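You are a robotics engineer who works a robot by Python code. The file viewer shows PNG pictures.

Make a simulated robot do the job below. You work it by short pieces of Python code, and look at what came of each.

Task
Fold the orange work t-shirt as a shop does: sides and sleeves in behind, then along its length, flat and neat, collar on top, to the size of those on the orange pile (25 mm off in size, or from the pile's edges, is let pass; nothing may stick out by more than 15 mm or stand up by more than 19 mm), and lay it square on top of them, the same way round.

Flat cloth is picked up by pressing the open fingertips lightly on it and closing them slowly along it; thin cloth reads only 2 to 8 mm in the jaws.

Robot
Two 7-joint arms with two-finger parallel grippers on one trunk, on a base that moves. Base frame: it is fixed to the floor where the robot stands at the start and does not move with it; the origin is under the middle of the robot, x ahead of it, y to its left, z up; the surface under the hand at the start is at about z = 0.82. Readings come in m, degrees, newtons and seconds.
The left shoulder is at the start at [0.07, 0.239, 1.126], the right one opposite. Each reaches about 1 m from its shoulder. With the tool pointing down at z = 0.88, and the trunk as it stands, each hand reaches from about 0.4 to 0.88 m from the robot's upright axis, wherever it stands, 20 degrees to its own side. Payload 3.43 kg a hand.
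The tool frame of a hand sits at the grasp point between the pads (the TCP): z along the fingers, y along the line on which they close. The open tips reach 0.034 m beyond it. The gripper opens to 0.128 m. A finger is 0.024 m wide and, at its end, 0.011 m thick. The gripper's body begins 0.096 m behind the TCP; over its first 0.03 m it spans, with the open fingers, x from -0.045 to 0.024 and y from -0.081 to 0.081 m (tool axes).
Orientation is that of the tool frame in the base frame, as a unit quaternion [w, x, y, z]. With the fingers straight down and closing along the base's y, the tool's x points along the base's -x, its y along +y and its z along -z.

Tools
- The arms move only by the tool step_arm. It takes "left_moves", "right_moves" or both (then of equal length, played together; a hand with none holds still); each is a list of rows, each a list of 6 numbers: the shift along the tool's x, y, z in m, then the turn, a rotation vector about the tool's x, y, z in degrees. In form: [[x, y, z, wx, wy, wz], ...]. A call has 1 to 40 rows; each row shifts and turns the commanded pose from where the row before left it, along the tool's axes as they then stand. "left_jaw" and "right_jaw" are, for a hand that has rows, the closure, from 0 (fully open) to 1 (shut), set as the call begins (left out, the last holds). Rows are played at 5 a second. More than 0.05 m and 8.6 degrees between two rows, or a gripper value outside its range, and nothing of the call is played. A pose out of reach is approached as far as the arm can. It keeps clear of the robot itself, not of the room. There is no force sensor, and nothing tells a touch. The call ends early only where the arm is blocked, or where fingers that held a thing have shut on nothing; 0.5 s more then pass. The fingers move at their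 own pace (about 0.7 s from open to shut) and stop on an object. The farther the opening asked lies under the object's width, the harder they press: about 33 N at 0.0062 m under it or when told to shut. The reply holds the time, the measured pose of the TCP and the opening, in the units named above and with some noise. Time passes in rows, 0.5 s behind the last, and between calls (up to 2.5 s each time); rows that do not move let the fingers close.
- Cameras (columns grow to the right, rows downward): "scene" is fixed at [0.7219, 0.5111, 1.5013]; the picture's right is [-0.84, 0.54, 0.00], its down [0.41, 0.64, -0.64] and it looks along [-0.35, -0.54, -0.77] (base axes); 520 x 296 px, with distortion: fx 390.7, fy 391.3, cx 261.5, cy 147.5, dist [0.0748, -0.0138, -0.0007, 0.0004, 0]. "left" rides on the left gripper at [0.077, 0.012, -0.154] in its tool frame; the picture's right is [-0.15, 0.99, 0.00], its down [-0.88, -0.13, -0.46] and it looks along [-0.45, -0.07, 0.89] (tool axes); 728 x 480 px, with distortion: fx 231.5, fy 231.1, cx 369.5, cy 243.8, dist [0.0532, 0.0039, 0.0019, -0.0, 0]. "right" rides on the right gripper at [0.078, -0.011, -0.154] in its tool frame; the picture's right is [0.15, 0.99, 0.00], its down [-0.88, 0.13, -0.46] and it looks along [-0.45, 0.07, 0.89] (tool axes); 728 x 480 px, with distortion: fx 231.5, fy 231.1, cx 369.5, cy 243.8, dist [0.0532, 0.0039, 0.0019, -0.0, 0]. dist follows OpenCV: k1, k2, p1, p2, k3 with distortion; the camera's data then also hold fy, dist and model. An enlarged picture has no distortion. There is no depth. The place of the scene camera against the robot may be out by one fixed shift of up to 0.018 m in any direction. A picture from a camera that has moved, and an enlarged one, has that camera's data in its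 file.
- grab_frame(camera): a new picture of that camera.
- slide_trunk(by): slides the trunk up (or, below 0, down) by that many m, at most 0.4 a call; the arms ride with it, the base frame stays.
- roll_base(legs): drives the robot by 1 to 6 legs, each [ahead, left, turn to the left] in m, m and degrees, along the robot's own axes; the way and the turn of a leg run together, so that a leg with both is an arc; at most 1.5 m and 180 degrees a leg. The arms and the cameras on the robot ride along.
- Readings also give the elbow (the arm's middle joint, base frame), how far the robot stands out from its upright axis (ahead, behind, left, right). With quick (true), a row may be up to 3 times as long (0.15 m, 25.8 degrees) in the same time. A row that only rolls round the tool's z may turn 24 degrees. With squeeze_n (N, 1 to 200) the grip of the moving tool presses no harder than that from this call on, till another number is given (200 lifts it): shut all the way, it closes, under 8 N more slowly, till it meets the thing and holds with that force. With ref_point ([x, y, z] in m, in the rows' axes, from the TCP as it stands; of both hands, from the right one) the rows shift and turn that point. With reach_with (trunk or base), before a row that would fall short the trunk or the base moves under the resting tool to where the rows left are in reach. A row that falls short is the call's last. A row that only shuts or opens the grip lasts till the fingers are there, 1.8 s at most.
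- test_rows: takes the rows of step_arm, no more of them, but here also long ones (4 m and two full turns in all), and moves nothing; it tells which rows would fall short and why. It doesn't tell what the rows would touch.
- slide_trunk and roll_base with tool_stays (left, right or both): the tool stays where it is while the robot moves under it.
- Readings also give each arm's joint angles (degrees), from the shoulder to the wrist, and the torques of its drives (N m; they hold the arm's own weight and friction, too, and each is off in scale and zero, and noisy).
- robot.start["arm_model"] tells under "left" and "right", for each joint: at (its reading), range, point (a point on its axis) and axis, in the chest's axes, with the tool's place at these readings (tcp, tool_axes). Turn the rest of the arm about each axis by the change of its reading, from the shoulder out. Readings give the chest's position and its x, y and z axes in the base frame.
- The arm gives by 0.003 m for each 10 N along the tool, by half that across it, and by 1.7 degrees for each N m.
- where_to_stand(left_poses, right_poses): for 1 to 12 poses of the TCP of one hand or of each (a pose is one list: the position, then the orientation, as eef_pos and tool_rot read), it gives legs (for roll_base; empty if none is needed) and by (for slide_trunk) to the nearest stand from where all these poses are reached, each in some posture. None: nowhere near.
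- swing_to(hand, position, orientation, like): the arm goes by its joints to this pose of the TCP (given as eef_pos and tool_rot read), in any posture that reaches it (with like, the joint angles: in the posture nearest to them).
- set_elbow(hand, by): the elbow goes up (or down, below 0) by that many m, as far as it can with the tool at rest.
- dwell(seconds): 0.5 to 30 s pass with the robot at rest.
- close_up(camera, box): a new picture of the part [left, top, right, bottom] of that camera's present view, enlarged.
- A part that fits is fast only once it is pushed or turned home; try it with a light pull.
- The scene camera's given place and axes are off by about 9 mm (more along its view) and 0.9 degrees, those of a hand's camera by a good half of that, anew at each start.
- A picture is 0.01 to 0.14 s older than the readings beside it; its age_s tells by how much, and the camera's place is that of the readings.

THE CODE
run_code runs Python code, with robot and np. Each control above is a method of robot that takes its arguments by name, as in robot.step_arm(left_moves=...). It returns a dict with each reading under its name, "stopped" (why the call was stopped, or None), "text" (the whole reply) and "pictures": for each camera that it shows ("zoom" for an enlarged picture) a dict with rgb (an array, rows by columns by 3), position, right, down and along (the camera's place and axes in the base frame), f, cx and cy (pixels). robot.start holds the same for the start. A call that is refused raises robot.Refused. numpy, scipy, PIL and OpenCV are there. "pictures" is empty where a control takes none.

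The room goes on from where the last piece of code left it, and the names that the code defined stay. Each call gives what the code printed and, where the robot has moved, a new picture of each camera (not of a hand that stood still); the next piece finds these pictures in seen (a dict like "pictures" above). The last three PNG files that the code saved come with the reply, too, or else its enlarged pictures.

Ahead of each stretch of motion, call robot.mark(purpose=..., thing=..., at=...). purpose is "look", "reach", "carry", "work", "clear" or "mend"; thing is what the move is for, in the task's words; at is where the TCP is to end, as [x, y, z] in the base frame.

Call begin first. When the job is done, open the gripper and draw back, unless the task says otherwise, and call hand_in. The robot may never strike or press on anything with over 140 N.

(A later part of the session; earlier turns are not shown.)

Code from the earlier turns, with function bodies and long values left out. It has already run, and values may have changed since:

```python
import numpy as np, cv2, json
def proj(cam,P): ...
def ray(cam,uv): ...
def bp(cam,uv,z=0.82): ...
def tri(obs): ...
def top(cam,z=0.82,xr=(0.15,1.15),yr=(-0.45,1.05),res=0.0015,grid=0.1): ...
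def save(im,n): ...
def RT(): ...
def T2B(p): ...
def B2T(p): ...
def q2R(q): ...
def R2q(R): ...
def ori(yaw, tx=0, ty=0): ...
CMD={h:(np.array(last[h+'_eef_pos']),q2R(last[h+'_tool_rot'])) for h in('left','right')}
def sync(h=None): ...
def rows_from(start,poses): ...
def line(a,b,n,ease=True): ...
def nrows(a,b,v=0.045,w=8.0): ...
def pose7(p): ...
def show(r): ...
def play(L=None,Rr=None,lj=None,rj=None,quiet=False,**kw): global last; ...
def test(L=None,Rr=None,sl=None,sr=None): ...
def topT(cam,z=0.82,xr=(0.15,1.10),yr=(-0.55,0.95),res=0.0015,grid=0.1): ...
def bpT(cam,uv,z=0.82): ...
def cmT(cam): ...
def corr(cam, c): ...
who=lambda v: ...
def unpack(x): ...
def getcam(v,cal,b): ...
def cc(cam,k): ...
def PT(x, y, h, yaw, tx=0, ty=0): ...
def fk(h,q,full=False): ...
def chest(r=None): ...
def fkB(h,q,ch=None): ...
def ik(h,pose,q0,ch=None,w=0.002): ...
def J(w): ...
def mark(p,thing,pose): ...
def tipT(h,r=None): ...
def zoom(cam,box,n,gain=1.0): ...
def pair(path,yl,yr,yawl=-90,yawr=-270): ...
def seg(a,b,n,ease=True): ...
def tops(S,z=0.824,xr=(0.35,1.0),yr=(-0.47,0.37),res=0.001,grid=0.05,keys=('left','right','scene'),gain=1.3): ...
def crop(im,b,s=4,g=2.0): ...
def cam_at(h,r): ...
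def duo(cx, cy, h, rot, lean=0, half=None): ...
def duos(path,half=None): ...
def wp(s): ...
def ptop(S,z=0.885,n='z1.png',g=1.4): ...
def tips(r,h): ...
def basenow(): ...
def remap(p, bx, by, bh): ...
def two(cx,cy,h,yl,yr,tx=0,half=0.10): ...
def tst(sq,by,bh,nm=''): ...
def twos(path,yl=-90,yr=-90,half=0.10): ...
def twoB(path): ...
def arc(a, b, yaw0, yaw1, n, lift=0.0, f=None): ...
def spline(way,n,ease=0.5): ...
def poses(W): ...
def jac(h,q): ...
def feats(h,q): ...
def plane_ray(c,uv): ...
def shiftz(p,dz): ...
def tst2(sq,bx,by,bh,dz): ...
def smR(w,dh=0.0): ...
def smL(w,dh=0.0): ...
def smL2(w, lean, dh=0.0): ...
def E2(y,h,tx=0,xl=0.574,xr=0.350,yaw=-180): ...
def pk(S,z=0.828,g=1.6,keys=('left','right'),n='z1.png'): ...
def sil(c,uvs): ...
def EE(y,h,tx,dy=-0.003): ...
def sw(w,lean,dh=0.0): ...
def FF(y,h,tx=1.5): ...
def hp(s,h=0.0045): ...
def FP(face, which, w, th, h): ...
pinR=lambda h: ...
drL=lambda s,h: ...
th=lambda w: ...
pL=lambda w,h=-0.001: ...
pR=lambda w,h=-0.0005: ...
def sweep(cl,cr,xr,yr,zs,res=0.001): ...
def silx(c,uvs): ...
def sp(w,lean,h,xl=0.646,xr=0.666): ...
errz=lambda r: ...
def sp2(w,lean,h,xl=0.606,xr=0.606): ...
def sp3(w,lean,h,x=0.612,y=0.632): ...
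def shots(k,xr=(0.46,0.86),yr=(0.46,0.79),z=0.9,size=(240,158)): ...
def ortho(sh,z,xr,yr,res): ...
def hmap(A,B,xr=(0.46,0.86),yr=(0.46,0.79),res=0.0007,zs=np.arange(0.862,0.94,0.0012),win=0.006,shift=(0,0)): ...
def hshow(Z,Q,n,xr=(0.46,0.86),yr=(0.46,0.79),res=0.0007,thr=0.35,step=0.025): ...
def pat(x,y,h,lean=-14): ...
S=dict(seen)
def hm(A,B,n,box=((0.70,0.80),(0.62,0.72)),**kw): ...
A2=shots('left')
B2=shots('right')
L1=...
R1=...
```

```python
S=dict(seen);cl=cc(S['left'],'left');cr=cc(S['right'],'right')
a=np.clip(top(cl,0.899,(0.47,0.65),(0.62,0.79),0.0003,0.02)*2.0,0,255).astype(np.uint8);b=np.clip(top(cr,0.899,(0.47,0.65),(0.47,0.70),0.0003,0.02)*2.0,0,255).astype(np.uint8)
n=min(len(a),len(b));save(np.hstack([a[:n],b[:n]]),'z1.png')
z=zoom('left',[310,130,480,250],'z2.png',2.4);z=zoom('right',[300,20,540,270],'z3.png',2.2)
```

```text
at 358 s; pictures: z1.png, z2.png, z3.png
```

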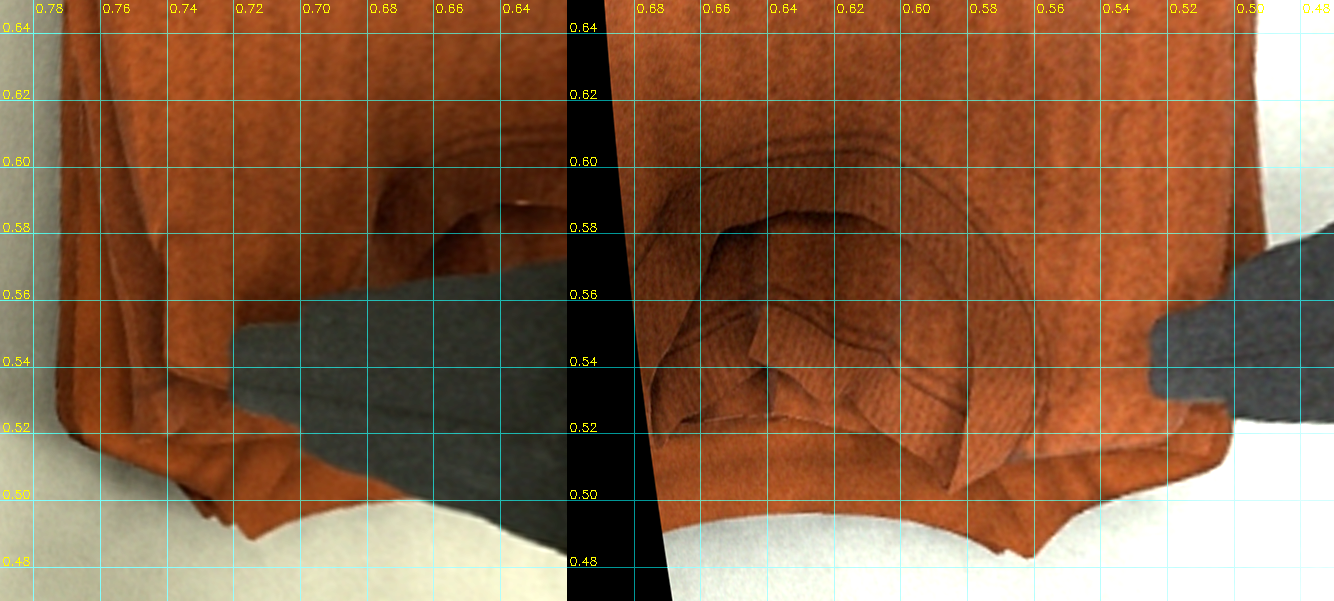

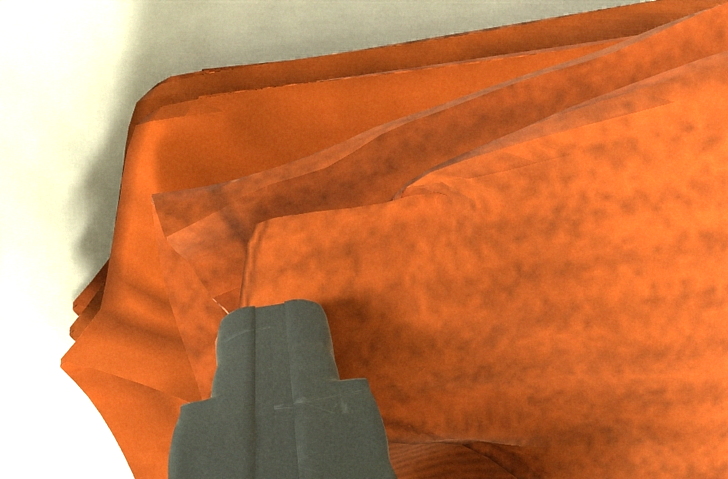

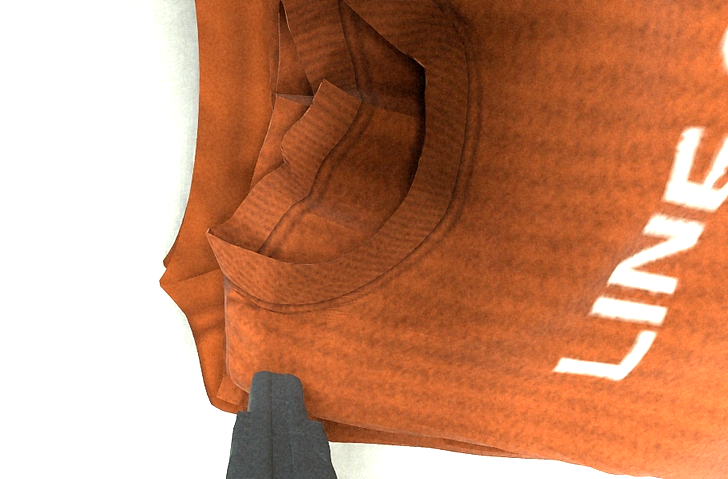

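```python
pl=np.array([0.548,0.718]);pr=np.array([0.535,0.524]);dl=np.array([-0.028,0.025]);dr=np.array([-0.014,-0.017])
def sh(s,h): return PT(*(pl+s*dl),h,-90.7),PT(*(pr+s*dr),h,-90.7)
sq=[sh(0,0.088),sh(0,0.073),sh(0,0.0645)]+[sh(s,0.0645) for s in(0.1,0.28,0.5,0.72,0.9,1.0)]
r=play([a for a,b in sq],[b for a,b in sq]);print(errz(r))
```

```text
left T [0.5198 0.7438 0.9191] err [-0.0002  0.0008  0.0006] ang 0.49 w 0.0 q [98.4, 40.4, -120.6, 113.0, 85.4, -64.4, -24.6] tau [19.84, -0.69, 8.13, -1.08, 0.37, -0.2, 0.19] elb [-0.086, 1.062, 1.305]
right T [0.5214 0.5099 0.9198] err [0.0004 0.0029 0.0013] ang 0.47 w 0.0 q [80.0, 19.2, -95.2, 107.3, -102.2, 84.4, 6.1] tau [22.65, 1.1, 5.57, 1.46, 0.58, 0.41, 0.43] elb [0.399, 0.368, 1.196]
t 360.4 stopped None chest [-0.1865, 0.4293, 1.2706] base [-0.1905, 0.4233, 30.5]
[np.float64(0.0006), np.float64(0.0013)]
at 360 s; pictures: scene, right, left
```

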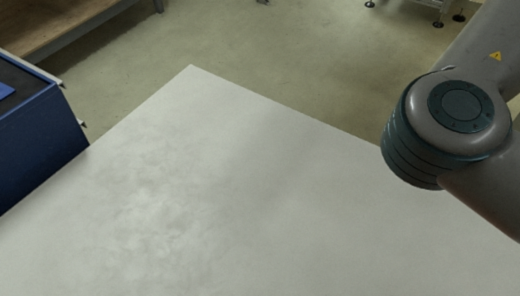

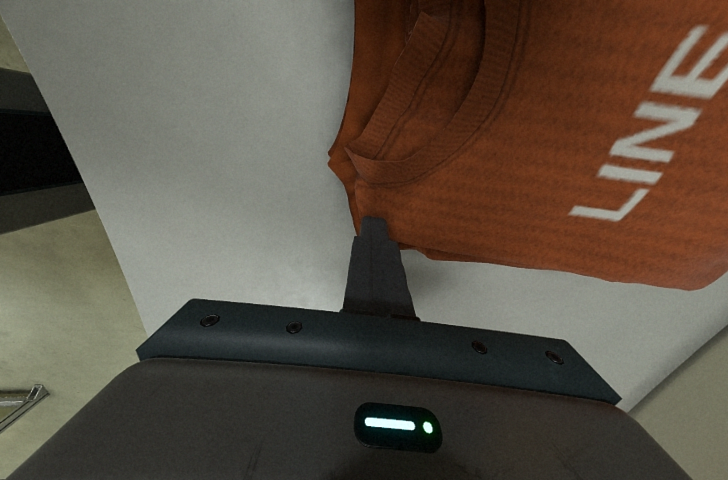

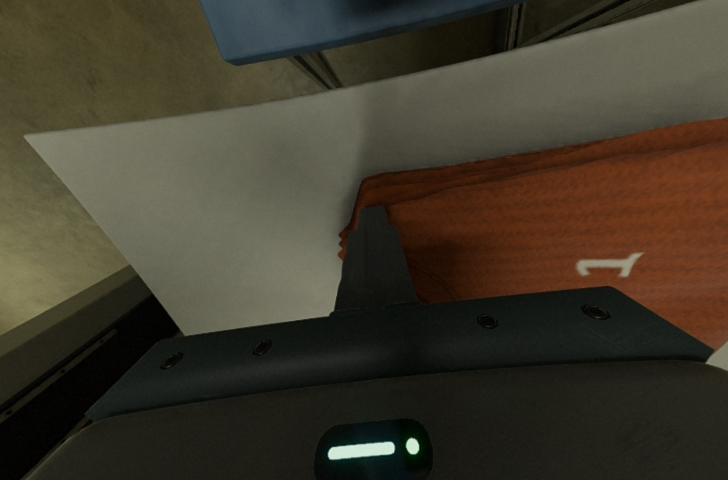

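```python
S=dict(seen);cl=cc(S['left'],'left');cr=cc(S['right'],'right')
ptop(S,0.893,'z1.png',1.7)
z=zoom('left',[310,130,520,270],'z2.png',2.4);z=zoom('right',[280,0,560,270],'z3.png',2.2)
```

```text
at 360 s; pictures: z1.png, z2.png, z3.png
```

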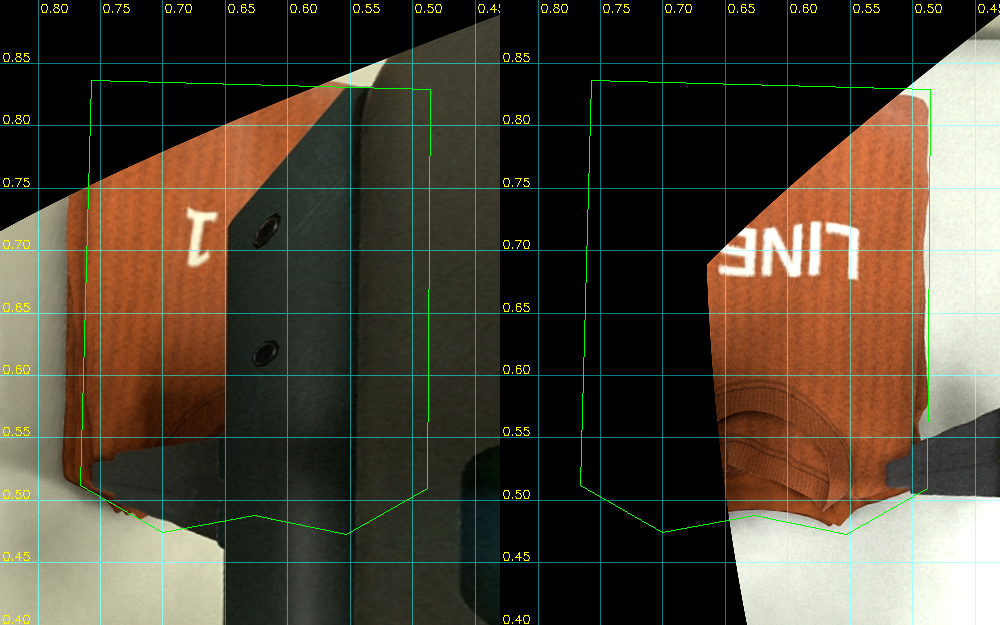

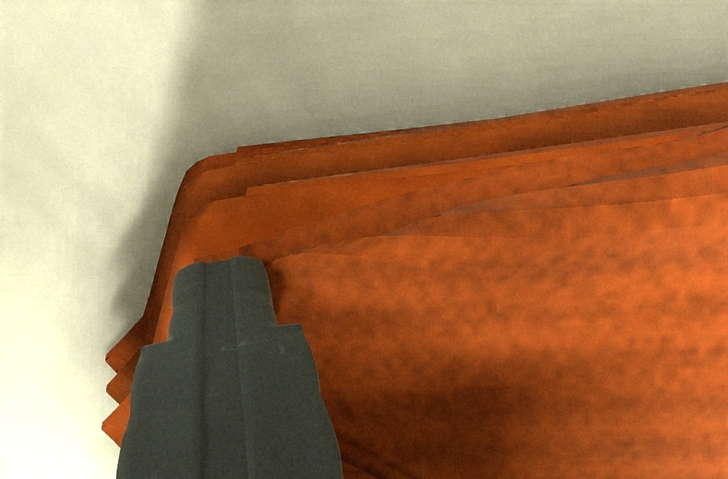

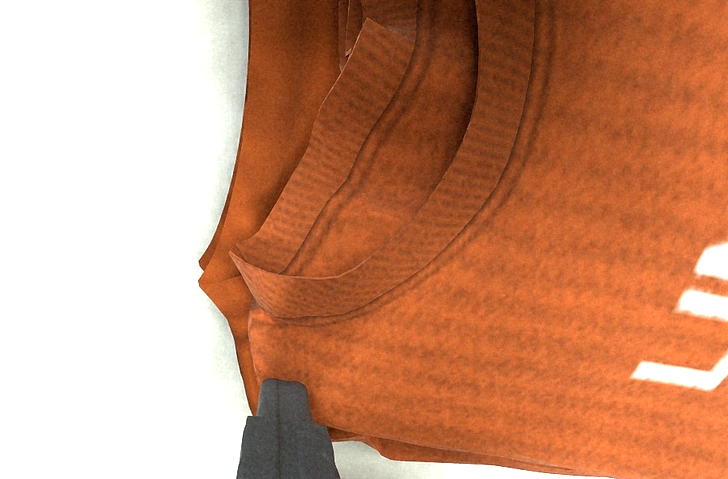

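```python
a,b=sh(1,0.08);c_,d_=sh(1,0.11)
L1=[a,c_]+poses(spline([(0.52,0.743,0.11,-90.7,0,0),(0.535,0.73,0.18,-90.7,0,0),(0.575,0.705,0.235,-90.7,0,0)],5))
R1=[b,d_]+poses(spline([(0.521,0.507,0.11,-90.7,0,0),(0.535,0.51,0.18,-90.7,0,0),(0.575,0.52,0.235,-90.7,0,0)],5))
mark('look','orange work t-shirt',L1[-1])
r=play(L1,R1)
```

```text
left T [0.574  0.706  1.0893] err [-0.001   0.001   0.0003] ang 0.41 w 0.0 q [111.5, 34.8, -111.9, 104.4, 104.5, -77.0, -32.0] tau [21.33, -3.5, 9.51, -3.25, 0.15, 0.01, 0.23] elb [-0.064, 1.033, 1.395]
right T [0.5746 0.5213 1.0895] err [-0.0004  0.0013  0.0005] ang 0.12 w 0.0 q [93.3, 17.3, -85.7, 98.5, -86.3, 94.5, -1.6] tau [27.59, 0.0, 7.62, -1.19, -0.01, -0.05, 0.38] elb [0.4, 0.384, 1.298]
t 362.4 stopped None chest [-0.186, 0.4293, 1.2714] base [-0.1905, 0.4233, 30.5]
at 362 s; pictures: scene, right, left
```

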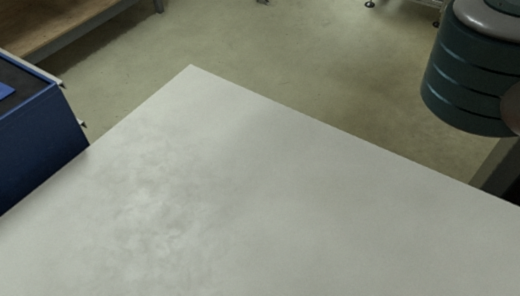

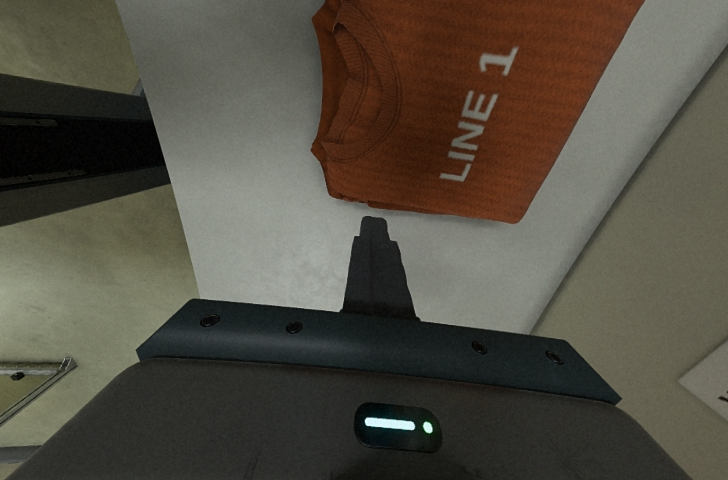

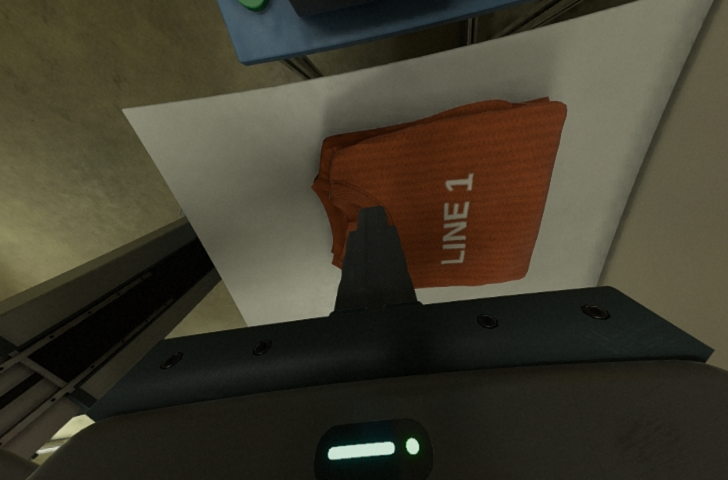

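```python
S=dict(seen);ptop(S,0.893,'z1.png',1.7)
A3=shots('left');B3=shots('right')
z=zoom('right',[270,20,480,230],'z2.png',2.0)
Z,Q=hm(A3,B3,'h1.png',box=((0.60,0.80),(0.66,0.74)))
```

```text
[(0.685, -0.002), (0.678, -0.001), (0.43, 0), (0.276, 0.001), (0.253, 0.002)]
at 362 s; pictures: z1.png, z2.png, h1.png
```

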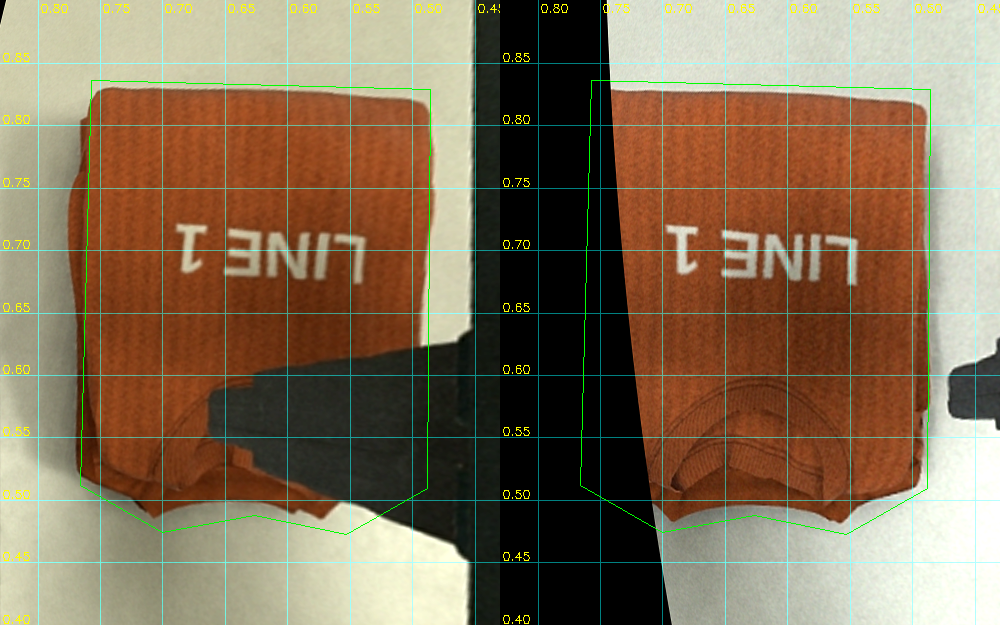

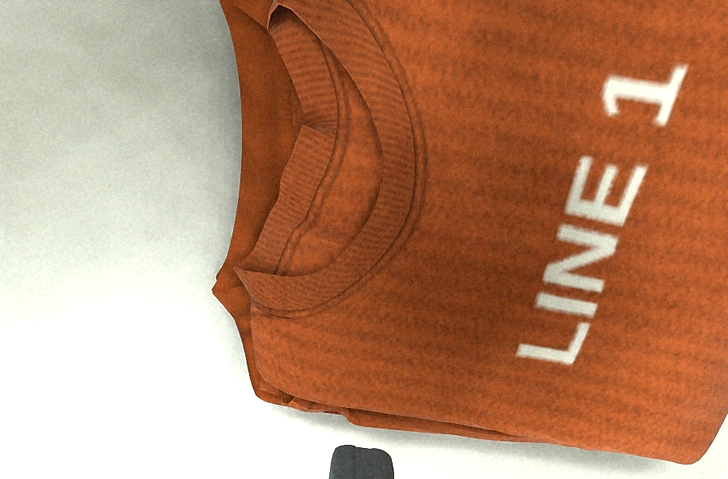

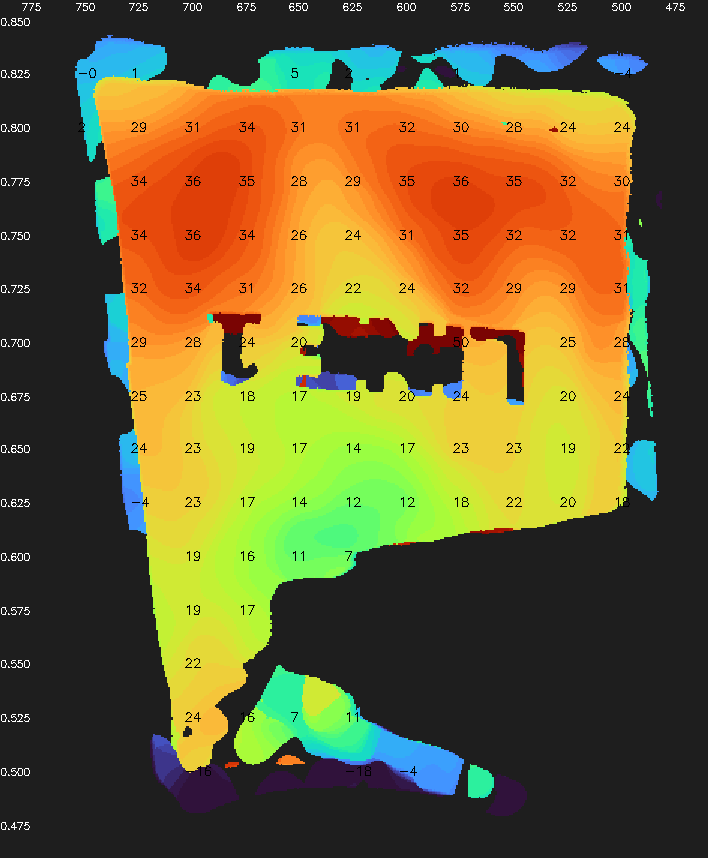

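```python
pl=np.array([0.558,0.728]);pr=np.array([0.550,0.529]);dl=np.array([-0.034,0.014]);dr=np.array([-0.025,-0.013])
a,b=sh(0,0.10)
L1=line(CMD['left'],a,5);R1=line(CMD['right'],b,5)
sq=[sh(0,0.084),sh(0,0.072),sh(0,0.066)]
mark('work','orange work t-shirt',sh(1,0.065)[0])
r=play(L1+[a for a,b in sq],R1+[b for a,b in sq],quiet=True);e0=errz(r);print(e0,r['left_joint torques'][0],r['right_joint torques'][0])
hl=0.066+float(np.clip(e0[0]-0.0024,-0.002,0.002));hr=0.066+float(np.clip(e0[1]-0.0024,-0.002,0.002));print(hl,hr)
ss=(0.08,0.24,0.44,0.64,0.82,0.94,1.0)
r=play([sh(s,hl-0.001*s)[0] for s in ss],[sh(s,hr-0.001*s)[1] for s in ss]);print(errz(r))
```

```text
[np.float64(0.002), np.float64(0.0022)] 19.0 23.06
0.0656 0.0658
left T [0.5239 0.7434 0.9193] err [-0.0001  0.0014  0.0007] ang 0.25 w 0.0 q [98.4, 40.0, -120.4, 112.1, 86.1, -64.4, -25.4] tau [19.54, -0.86, 8.1, -0.71, 0.38, -0.11, 0.2] elb [-0.084, 1.061, 1.305]
right T [0.526  0.5184 0.9205] err [0.001  0.0024 0.0017] ang 0.47 w 0.0 q [80.1, 18.0, -95.1, 105.7, -102.0, 84.5, 5.7] tau [22.91, 0.63, 5.3, 1.76, 0.92, 0.31, 0.43] elb [0.397, 0.376, 1.196]
t 366.7 stopped None chest [-0.1862, 0.4294, 1.2706] base [-0.1905, 0.4233, 30.5]
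[np.float64(0.0007), np.float64(0.0017)]
at 367 s; pictures: scene, right, left
```

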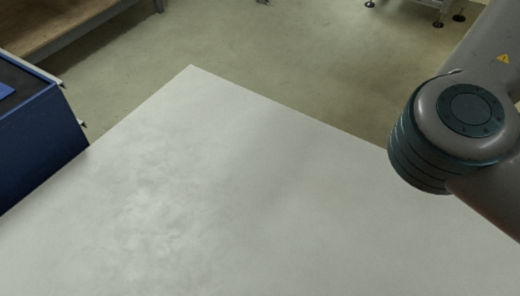

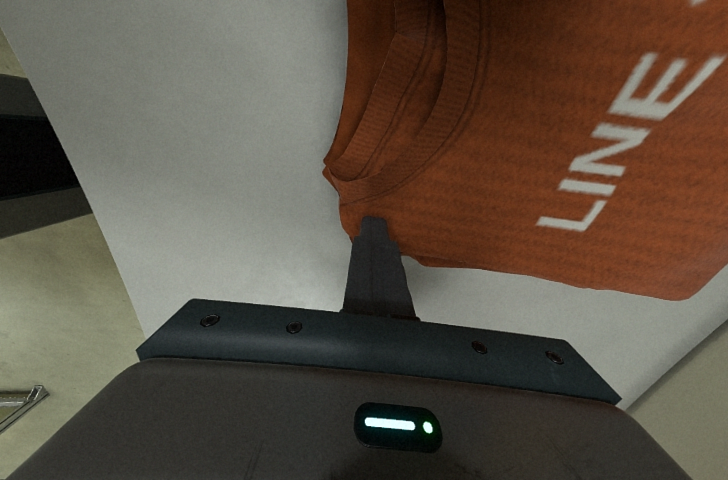

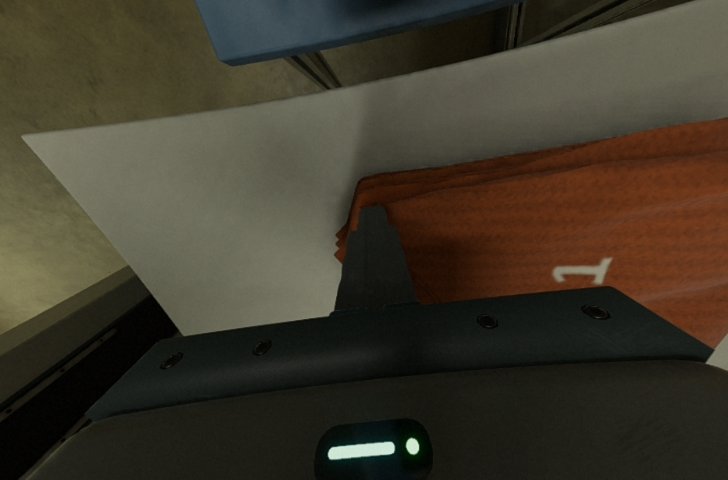

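```python
S=dict(seen);cl=cc(S['left'],'left');cr=cc(S['right'],'right')
ptop(S,0.893,'z1.png',1.7)
z=zoom('left',[300,130,520,270],'z2.png',2.4);z=zoom('right',[280,0,560,270],'z3.png',2.2)
```

```text
at 370 s; pictures: z1.png, z2.png, z3.png
```

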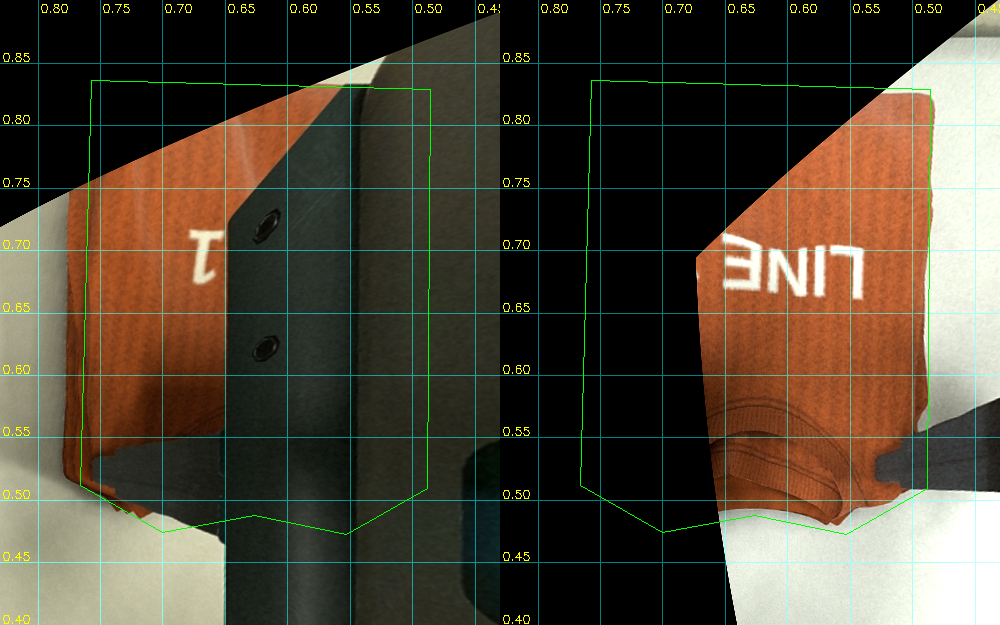

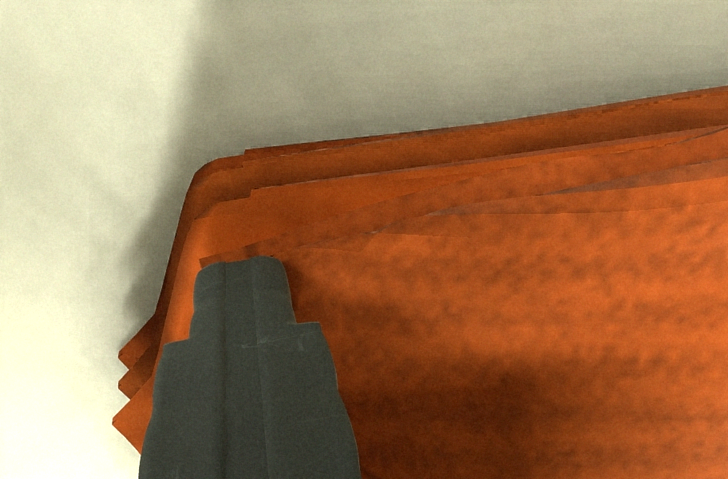

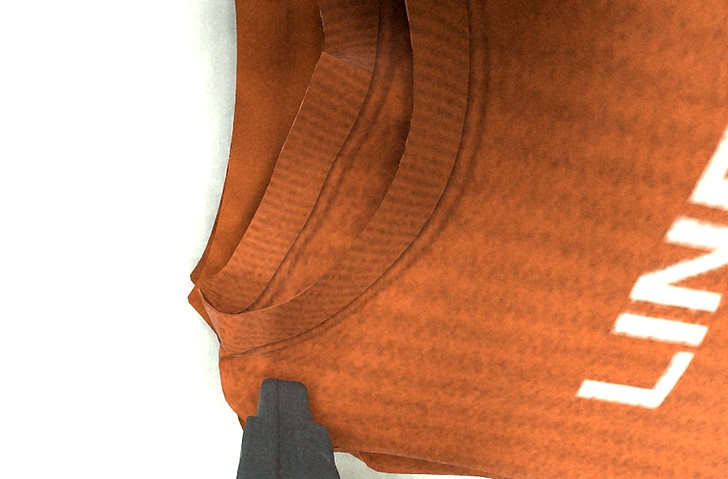

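```python
a,b=sh(1,0.08);c_,d_=sh(1,0.11)
L1=[a,c_]+poses(spline([(0.524,0.742,0.11,-90.7,0,0),(0.56,0.73,0.18,-90.7,0,-2),(0.655,0.715,0.235,-90.7,0,-5)],6))
R1=[b,d_]+poses(spline([(0.525,0.516,0.11,-90.7,0,0),(0.56,0.523,0.18,-90.7,0,-2),(0.655,0.535,0.235,-90.7,0,-5)],6))
mark('look','orange work t-shirt',L1[-1])
r=play(L1,R1)
```

```text
left T [0.6513 0.7167 1.0894] err [-0.0007  0.0017  0.0005] ang 0.2 w 0.0 q [109.5, 31.2, -112.0, 91.8, 102.5, -75.1, -40.1] tau [23.04, -3.74, 9.25, -3.51, 0.05, 0.07, 0.26] elb [-0.038, 1.021, 1.387]
right T [0.6522 0.5358 1.0896] err [0.0001 0.0008 0.0007] ang 0.38 w 0.0 q [93.8, 13.8, -86.9, 85.3, -91.5, 93.1, -11.6] tau [29.3, 0.39, 7.19, -0.64, -0.11, -0.15, 0.46] elb [0.391, 0.409, 1.301]
t 372.2 stopped None chest [-0.1858, 0.4296, 1.2704] base [-0.1905, 0.4233, 30.5]
at 372 s; pictures: scene, right, left
```

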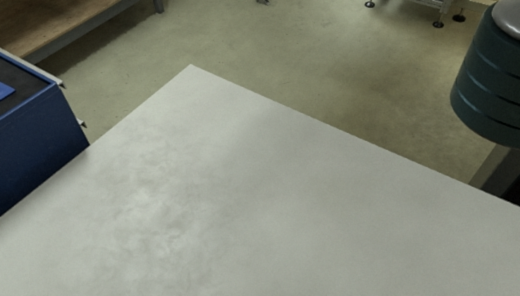

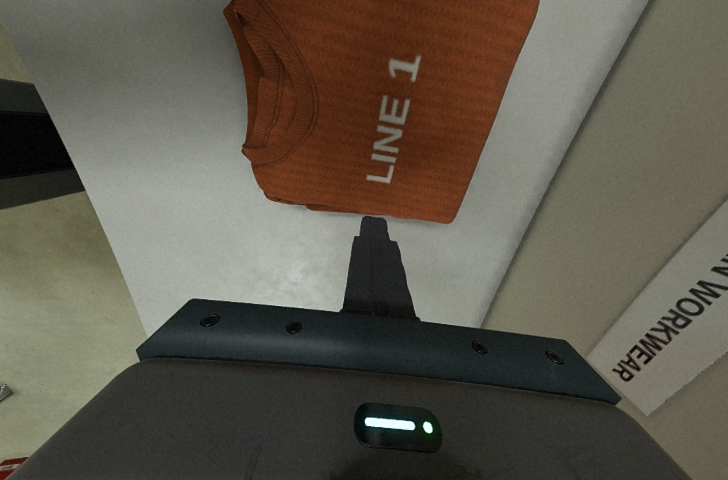

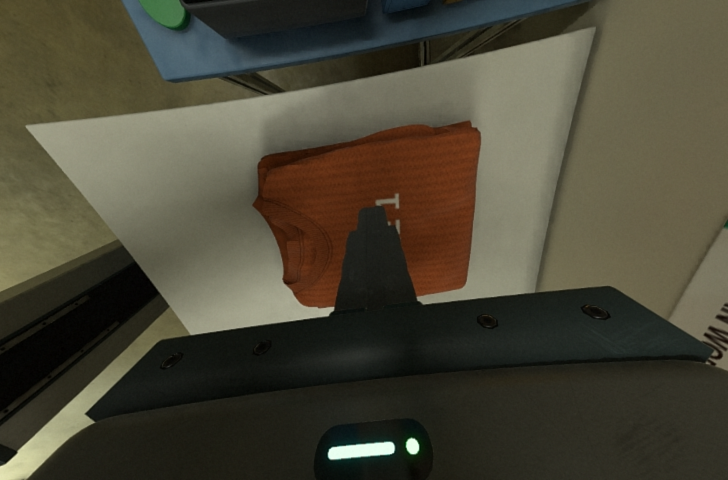

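```python
S=dict(seen);ptop(S,0.893,'z1.png',1.7)
A4=shots('left');B4=shots('right')
z=zoom('left',[240,120,400,300],'z2.png',2.3)
Z,Q=hm(A4,B4,'h1.png',box=((0.52,0.64),(0.60,0.72)))
```

```text
[(0.59, -0.002), (0.663, -0.001), (0.457, 0), (0.306, 0.001), (0.283, 0.002)]
at 372 s; pictures: z1.png, z2.png, h1.png
```

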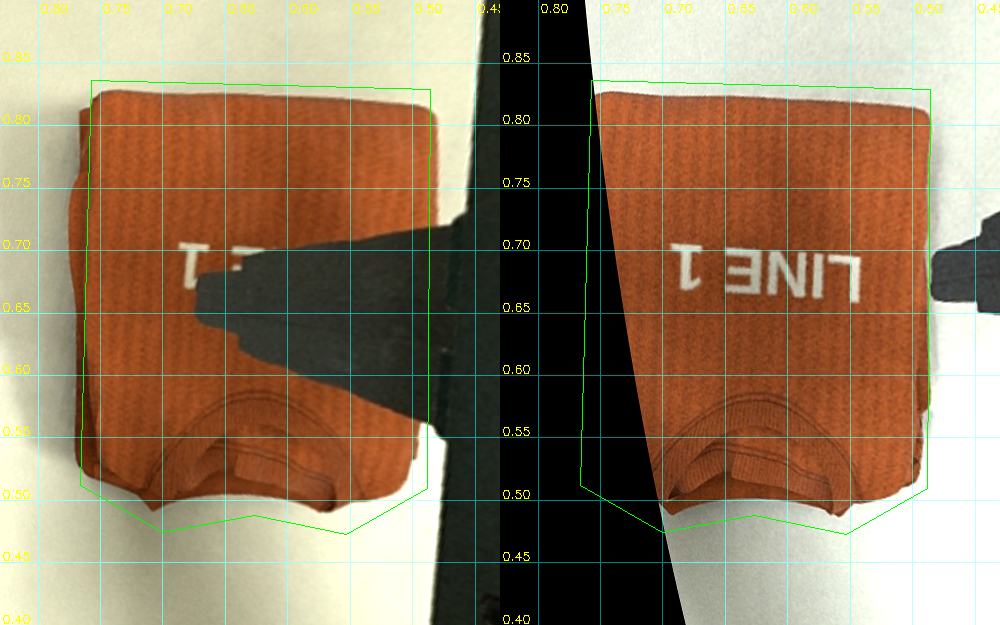

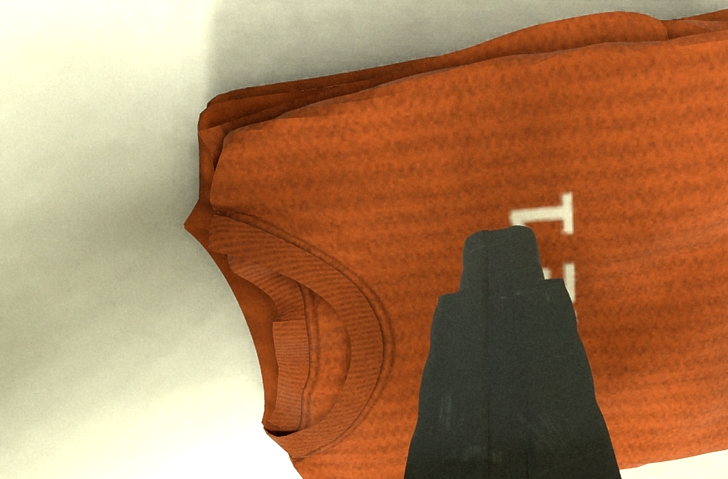

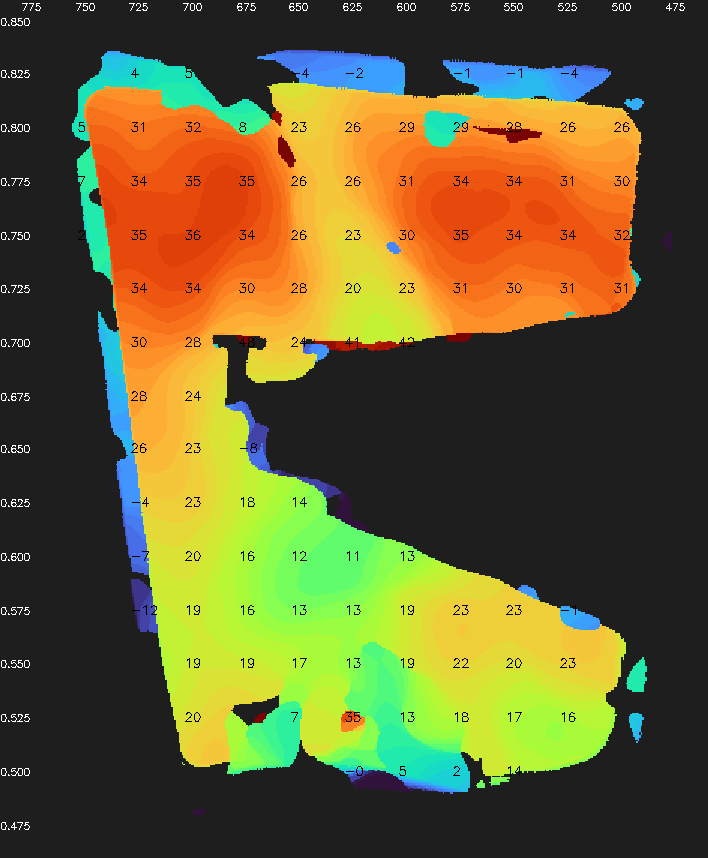

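```python
def pats(l,r_,lean,first=False):
    hs=(0.086,0.072,0.0625,0.0625,0.0625,0.075,0.096)
    a=pat(*l,0.104,lean);b=pat(*r_,0.104,lean)
    return a,b,[pat(*l,h,lean) for h in hs],[pat(*r_,h,lean) for h in hs]
L1=[];R1=[];cl_,cr_=CMD['left'],CMD['right']
for i,(l,r_,ln_) in enumerate([((0.762,0.712),(0.762,0.545),-5),((0.820,0.706),(0.813,0.540),-13)]):
    a,b,la,ra=pats(l,r_,ln_);n=6 if i==0 else 3
    L1+=line(cl_,a,n)+la;R1+=line(cr_,b,n)+ra;cl_,cr_=la[-1],ra[-1]
L1+=line(cl_,pat(0.79,0.722,0.19,-12),4);R1+=line(cr_,pat(0.79,0.545,0.19,-12),4)
test(L1,R1);print(len(L1))
mark('work','orange work t-shirt',pat(0.820,0.706,0.0625,-13))
r=play(L1,R1)
```

```text
every row is in reach
27
left T [0.7825 0.7232 1.0466] err [-0.0004  0.0012  0.0011] ang 0.32 w 0.0 q [101.0, 21.1, -111.5, 65.0, 99.4, -69.0, -54.4] tau [26.57, -0.05, 8.47, -3.47, 0.03, 0.19, 0.18] elb [0.033, 0.982, 1.337]
right T [0.7821 0.5463 1.046 ] err [-0.0008  0.0013  0.0005] ang 0.17 w 0.0 q [91.2, 5.7, -90.6, 58.6, -99.4, 83.8, -29.7] tau [32.25, 1.08, 5.9, -0.44, -0.19, -0.06, 0.47] elb [0.366, 0.465, 1.279]
t 379.0 stopped None chest [-0.185, 0.4298, 1.2704] base [-0.1905, 0.4233, 30.5]
at 379 s; pictures: scene, right, left
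```

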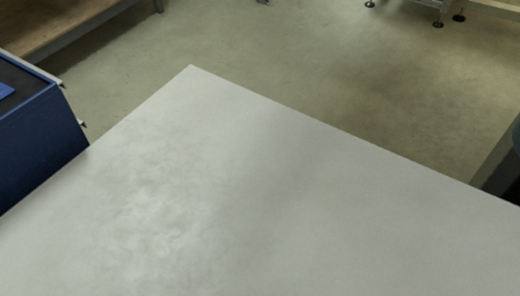

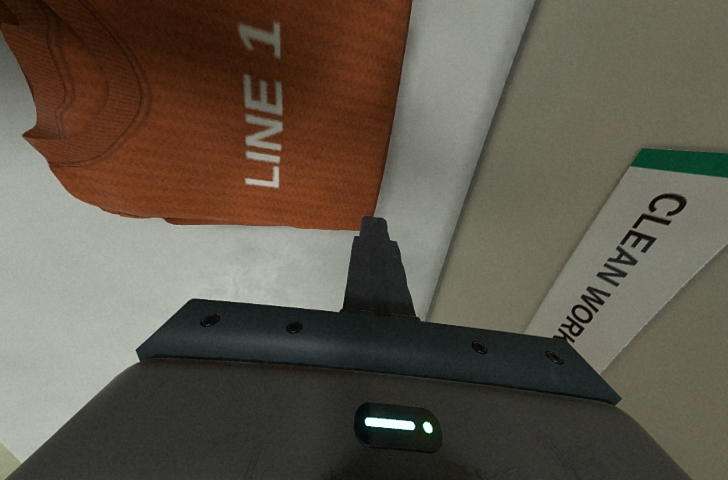

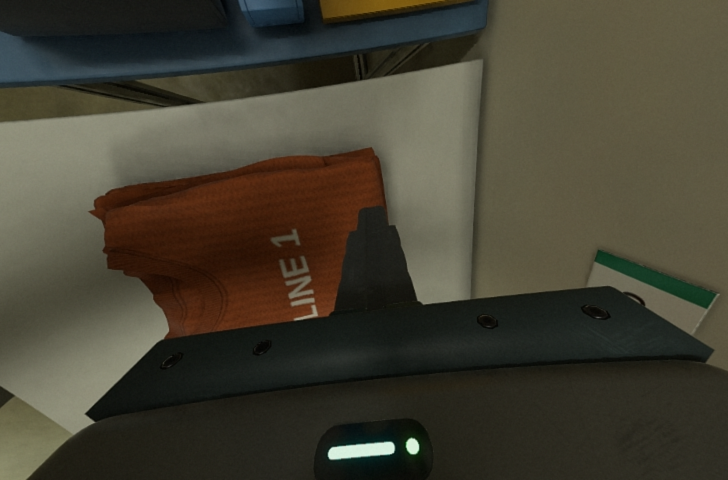

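```python
S=dict(seen);ptop(S,0.893,'z1.png',1.7)
A5=shots('left');B5=shots('right')
Z,Q=hm(A5,B5,'h1.png',box=((0.66,0.78),(0.64,0.72)))
```

```text
[(0.536, -0.002), (0.634, -0.001), (0.434, 0), (0.289, 0.001), (0.265, 0.002)]
at 379 s; pictures: z1.png, h1.png
```

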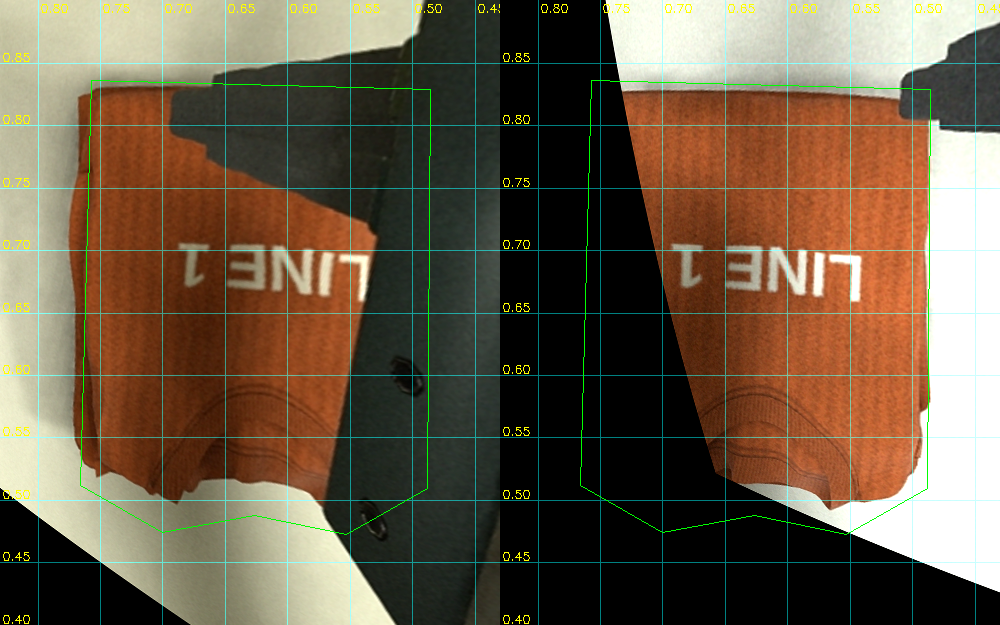

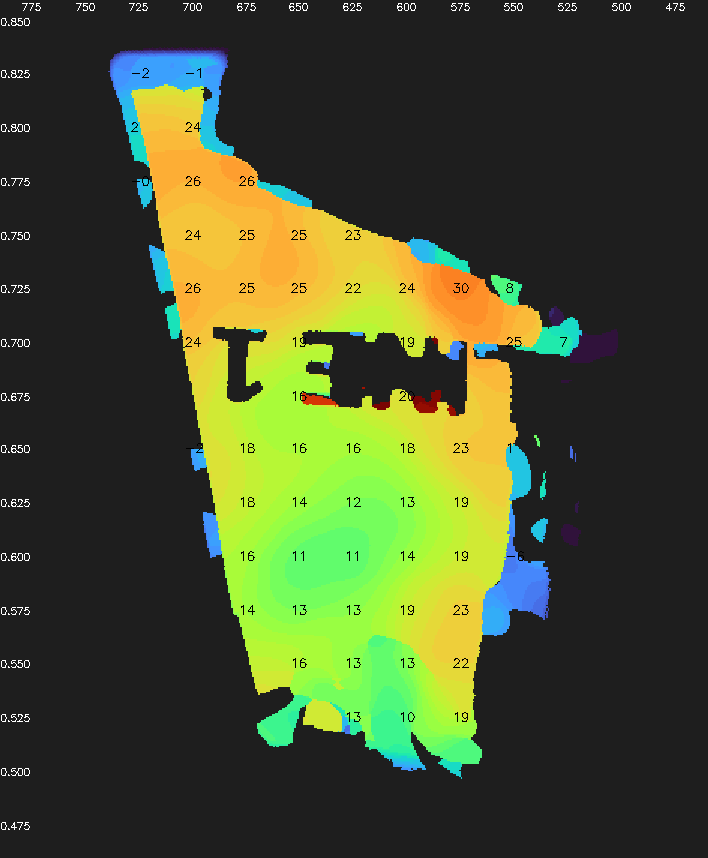

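```python
z=zoom('left',[200,125,400,230],'z2.png',2.4)
cl=cc(S['left'],'left');print(np.round(cl['position'],3))
def comp(sh_,z,xr,yr,res,g=2.0,grid=0.01):
    out=None
    for c_ in sh_:
        im=top(c_,z,xr,yr,res,0);out=im if out is None else np.where((out.sum(2,keepdims=True)>0),out,im)
    out=np.clip(out*g,0,255).astype(np.uint8).copy()
    for x in np.arange(np.ceil(xr[0]/0.02)*0.02,xr[1],0.02):
        r_=int((xr[1]-x)/res);cv2.line(out,(0,r_),(12,r_),(0,255,255),1);cv2.putText(out,'%.2f'%x,(14,r_+4),0,0.4,(0,0,255),1)
    ov=out.copy()
    for y in np.arange(np.ceil(yr[0]/grid)*grid,yr[1],grid):
        c_=int((yr[1]-y)/res);cv2.line(ov,(c_,0),(c_,out.shape[0]),(0,255,255),1)
        if abs(y/0.02-round(y/0.02))<0.01:
            for o in(out,ov):cv2.putText(o,'%.2f'%y,(c_-14,12),0,0.4,(0,0,255),1)
    return cv2.addWeighted(out,0.8,ov,0.2,0)
a=comp(A5,0.89,(0.47,0.85),(0.69,0.81),0.0004);b=comp(B5,0.89,(0.47,0.85),(0.45,0.57),0.0004,1.7)
save(np.hstack([a,b]),'z1.png')
```

```text
[0.759 0.793 1.194]
at 379 s; pictures: z2.png, z1.png
```

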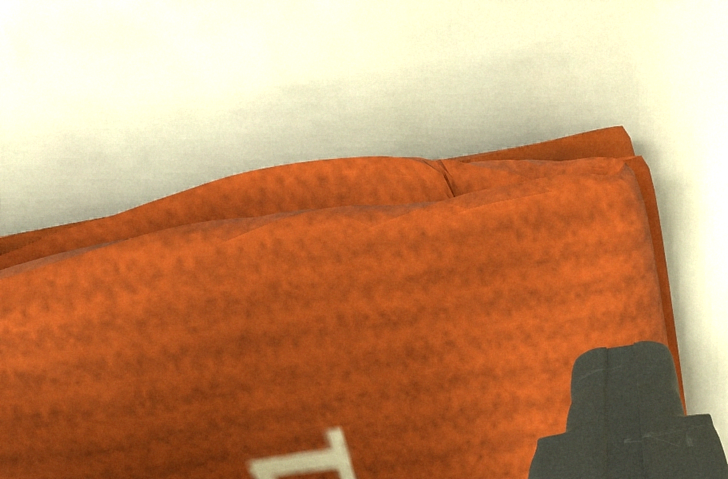

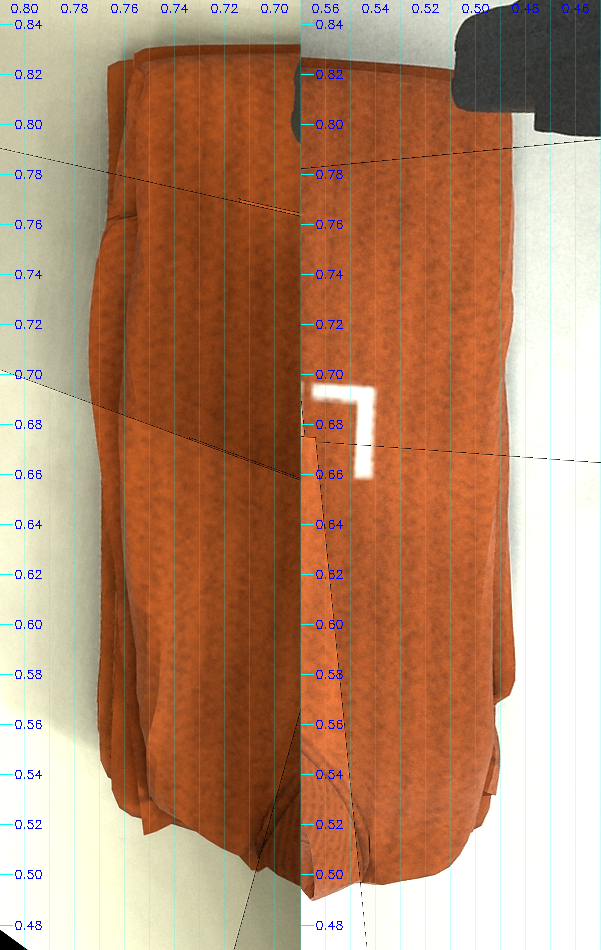

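```python
L1=[];R1=[];cl_,cr_=CMD['left'],CMD['right']
for i,(l,r_,ln_) in enumerate([((0.787,0.740),(0.780,0.570),-8),((0.735,0.740),(0.728,0.570),-3),((0.680,0.736),(0.750,0.509),-4)]):
    a,b,la,ra=pats(l,r_,ln_);n=3
    L1+=line(cl_,a,n)+la;R1+=line(cr_,b,n)+ra;cl_,cr_=la[-1],ra[-1]
test(L1,R1)
mark('work','orange work t-shirt',pat(0.680,0.736,0.0625,-4))
r=play(L1,R1,quiet=True);assert not r['stopped']
tk=lambda y,h:PT(0.712,y,h,-90.7,0,0)
L2=line(cl_,tk(0.793,0.098),3)+[tk(0.794,0.078),tk(0.793,0.0625),tk(0.786,0.062),tk(0.779,0.062),tk(0.775,0.062),tk(0.775,0.062),tk(0.783,0.066),tk(0.79,0.09),tk(0.78,0.14),PT(0.70,0.76,0.18,-90.7)]
R2=line(cr_,PT(0.60,0.53,0.17,-90.7),9);R2+=[R2[-1]]*(len(L2)-len(R2))
test(L2,R2)
mark('work','orange work t-shirt',tk(0.775,0.062))
r=play(L2,R2)
```

```text
every row is in reach
every row is in reach
Traceback (most recent call last):
  File "code193", line 13, in <module>
    r=play(L2,R2)
  File "code6", line 46, in play
    r=robot.step_arm(**a,**kw); last=r; LOG.append(r)
Refused: row 12 steps farther than a row can; nothing moved
at 386 s; pictures: scene, right, left
```

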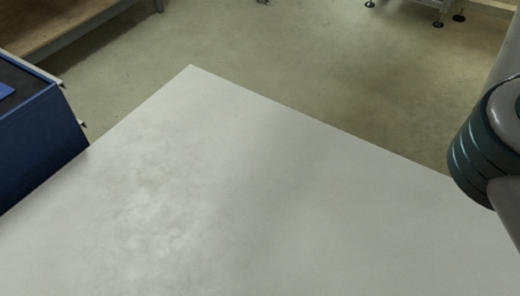

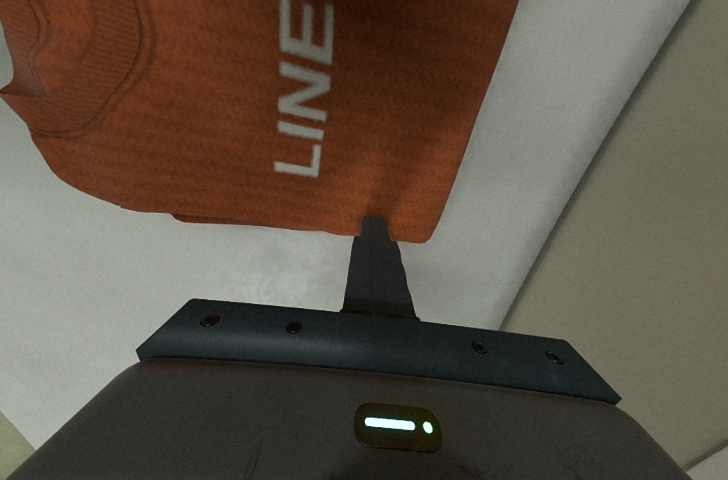

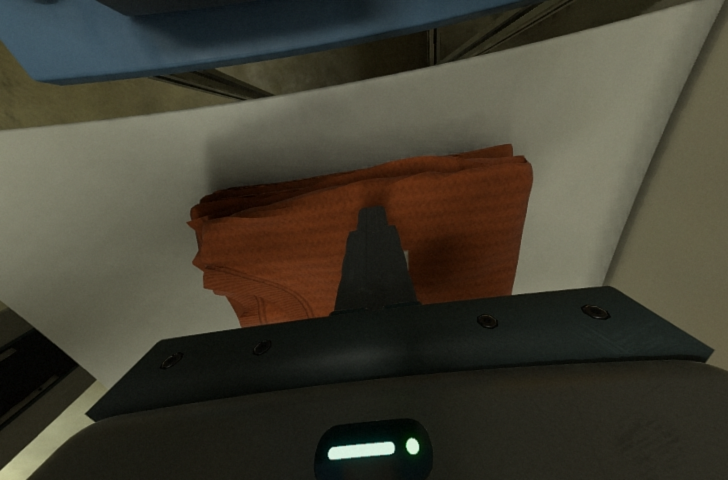

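```python
S=dict(seen)
A6=shots('left');B6=shots('right')
a=comp(A6,0.89,(0.47,0.85),(0.69,0.81),0.0004);b=comp(B6,0.89,(0.47,0.85),(0.45,0.72),0.0004,1.7)
save(np.hstack([a,b]),'z1.png')
Z,Q=hm(A6,B6,'h1.png',box=((0.54,0.66),(0.66,0.72)))
```

```text
[(0.0, -0.002), (0.0, -0.001), (0.0, 0), (0.0, 0.001), (0.0, 0.002)]
at 386 s; pictures: z1.png, h1.png
```

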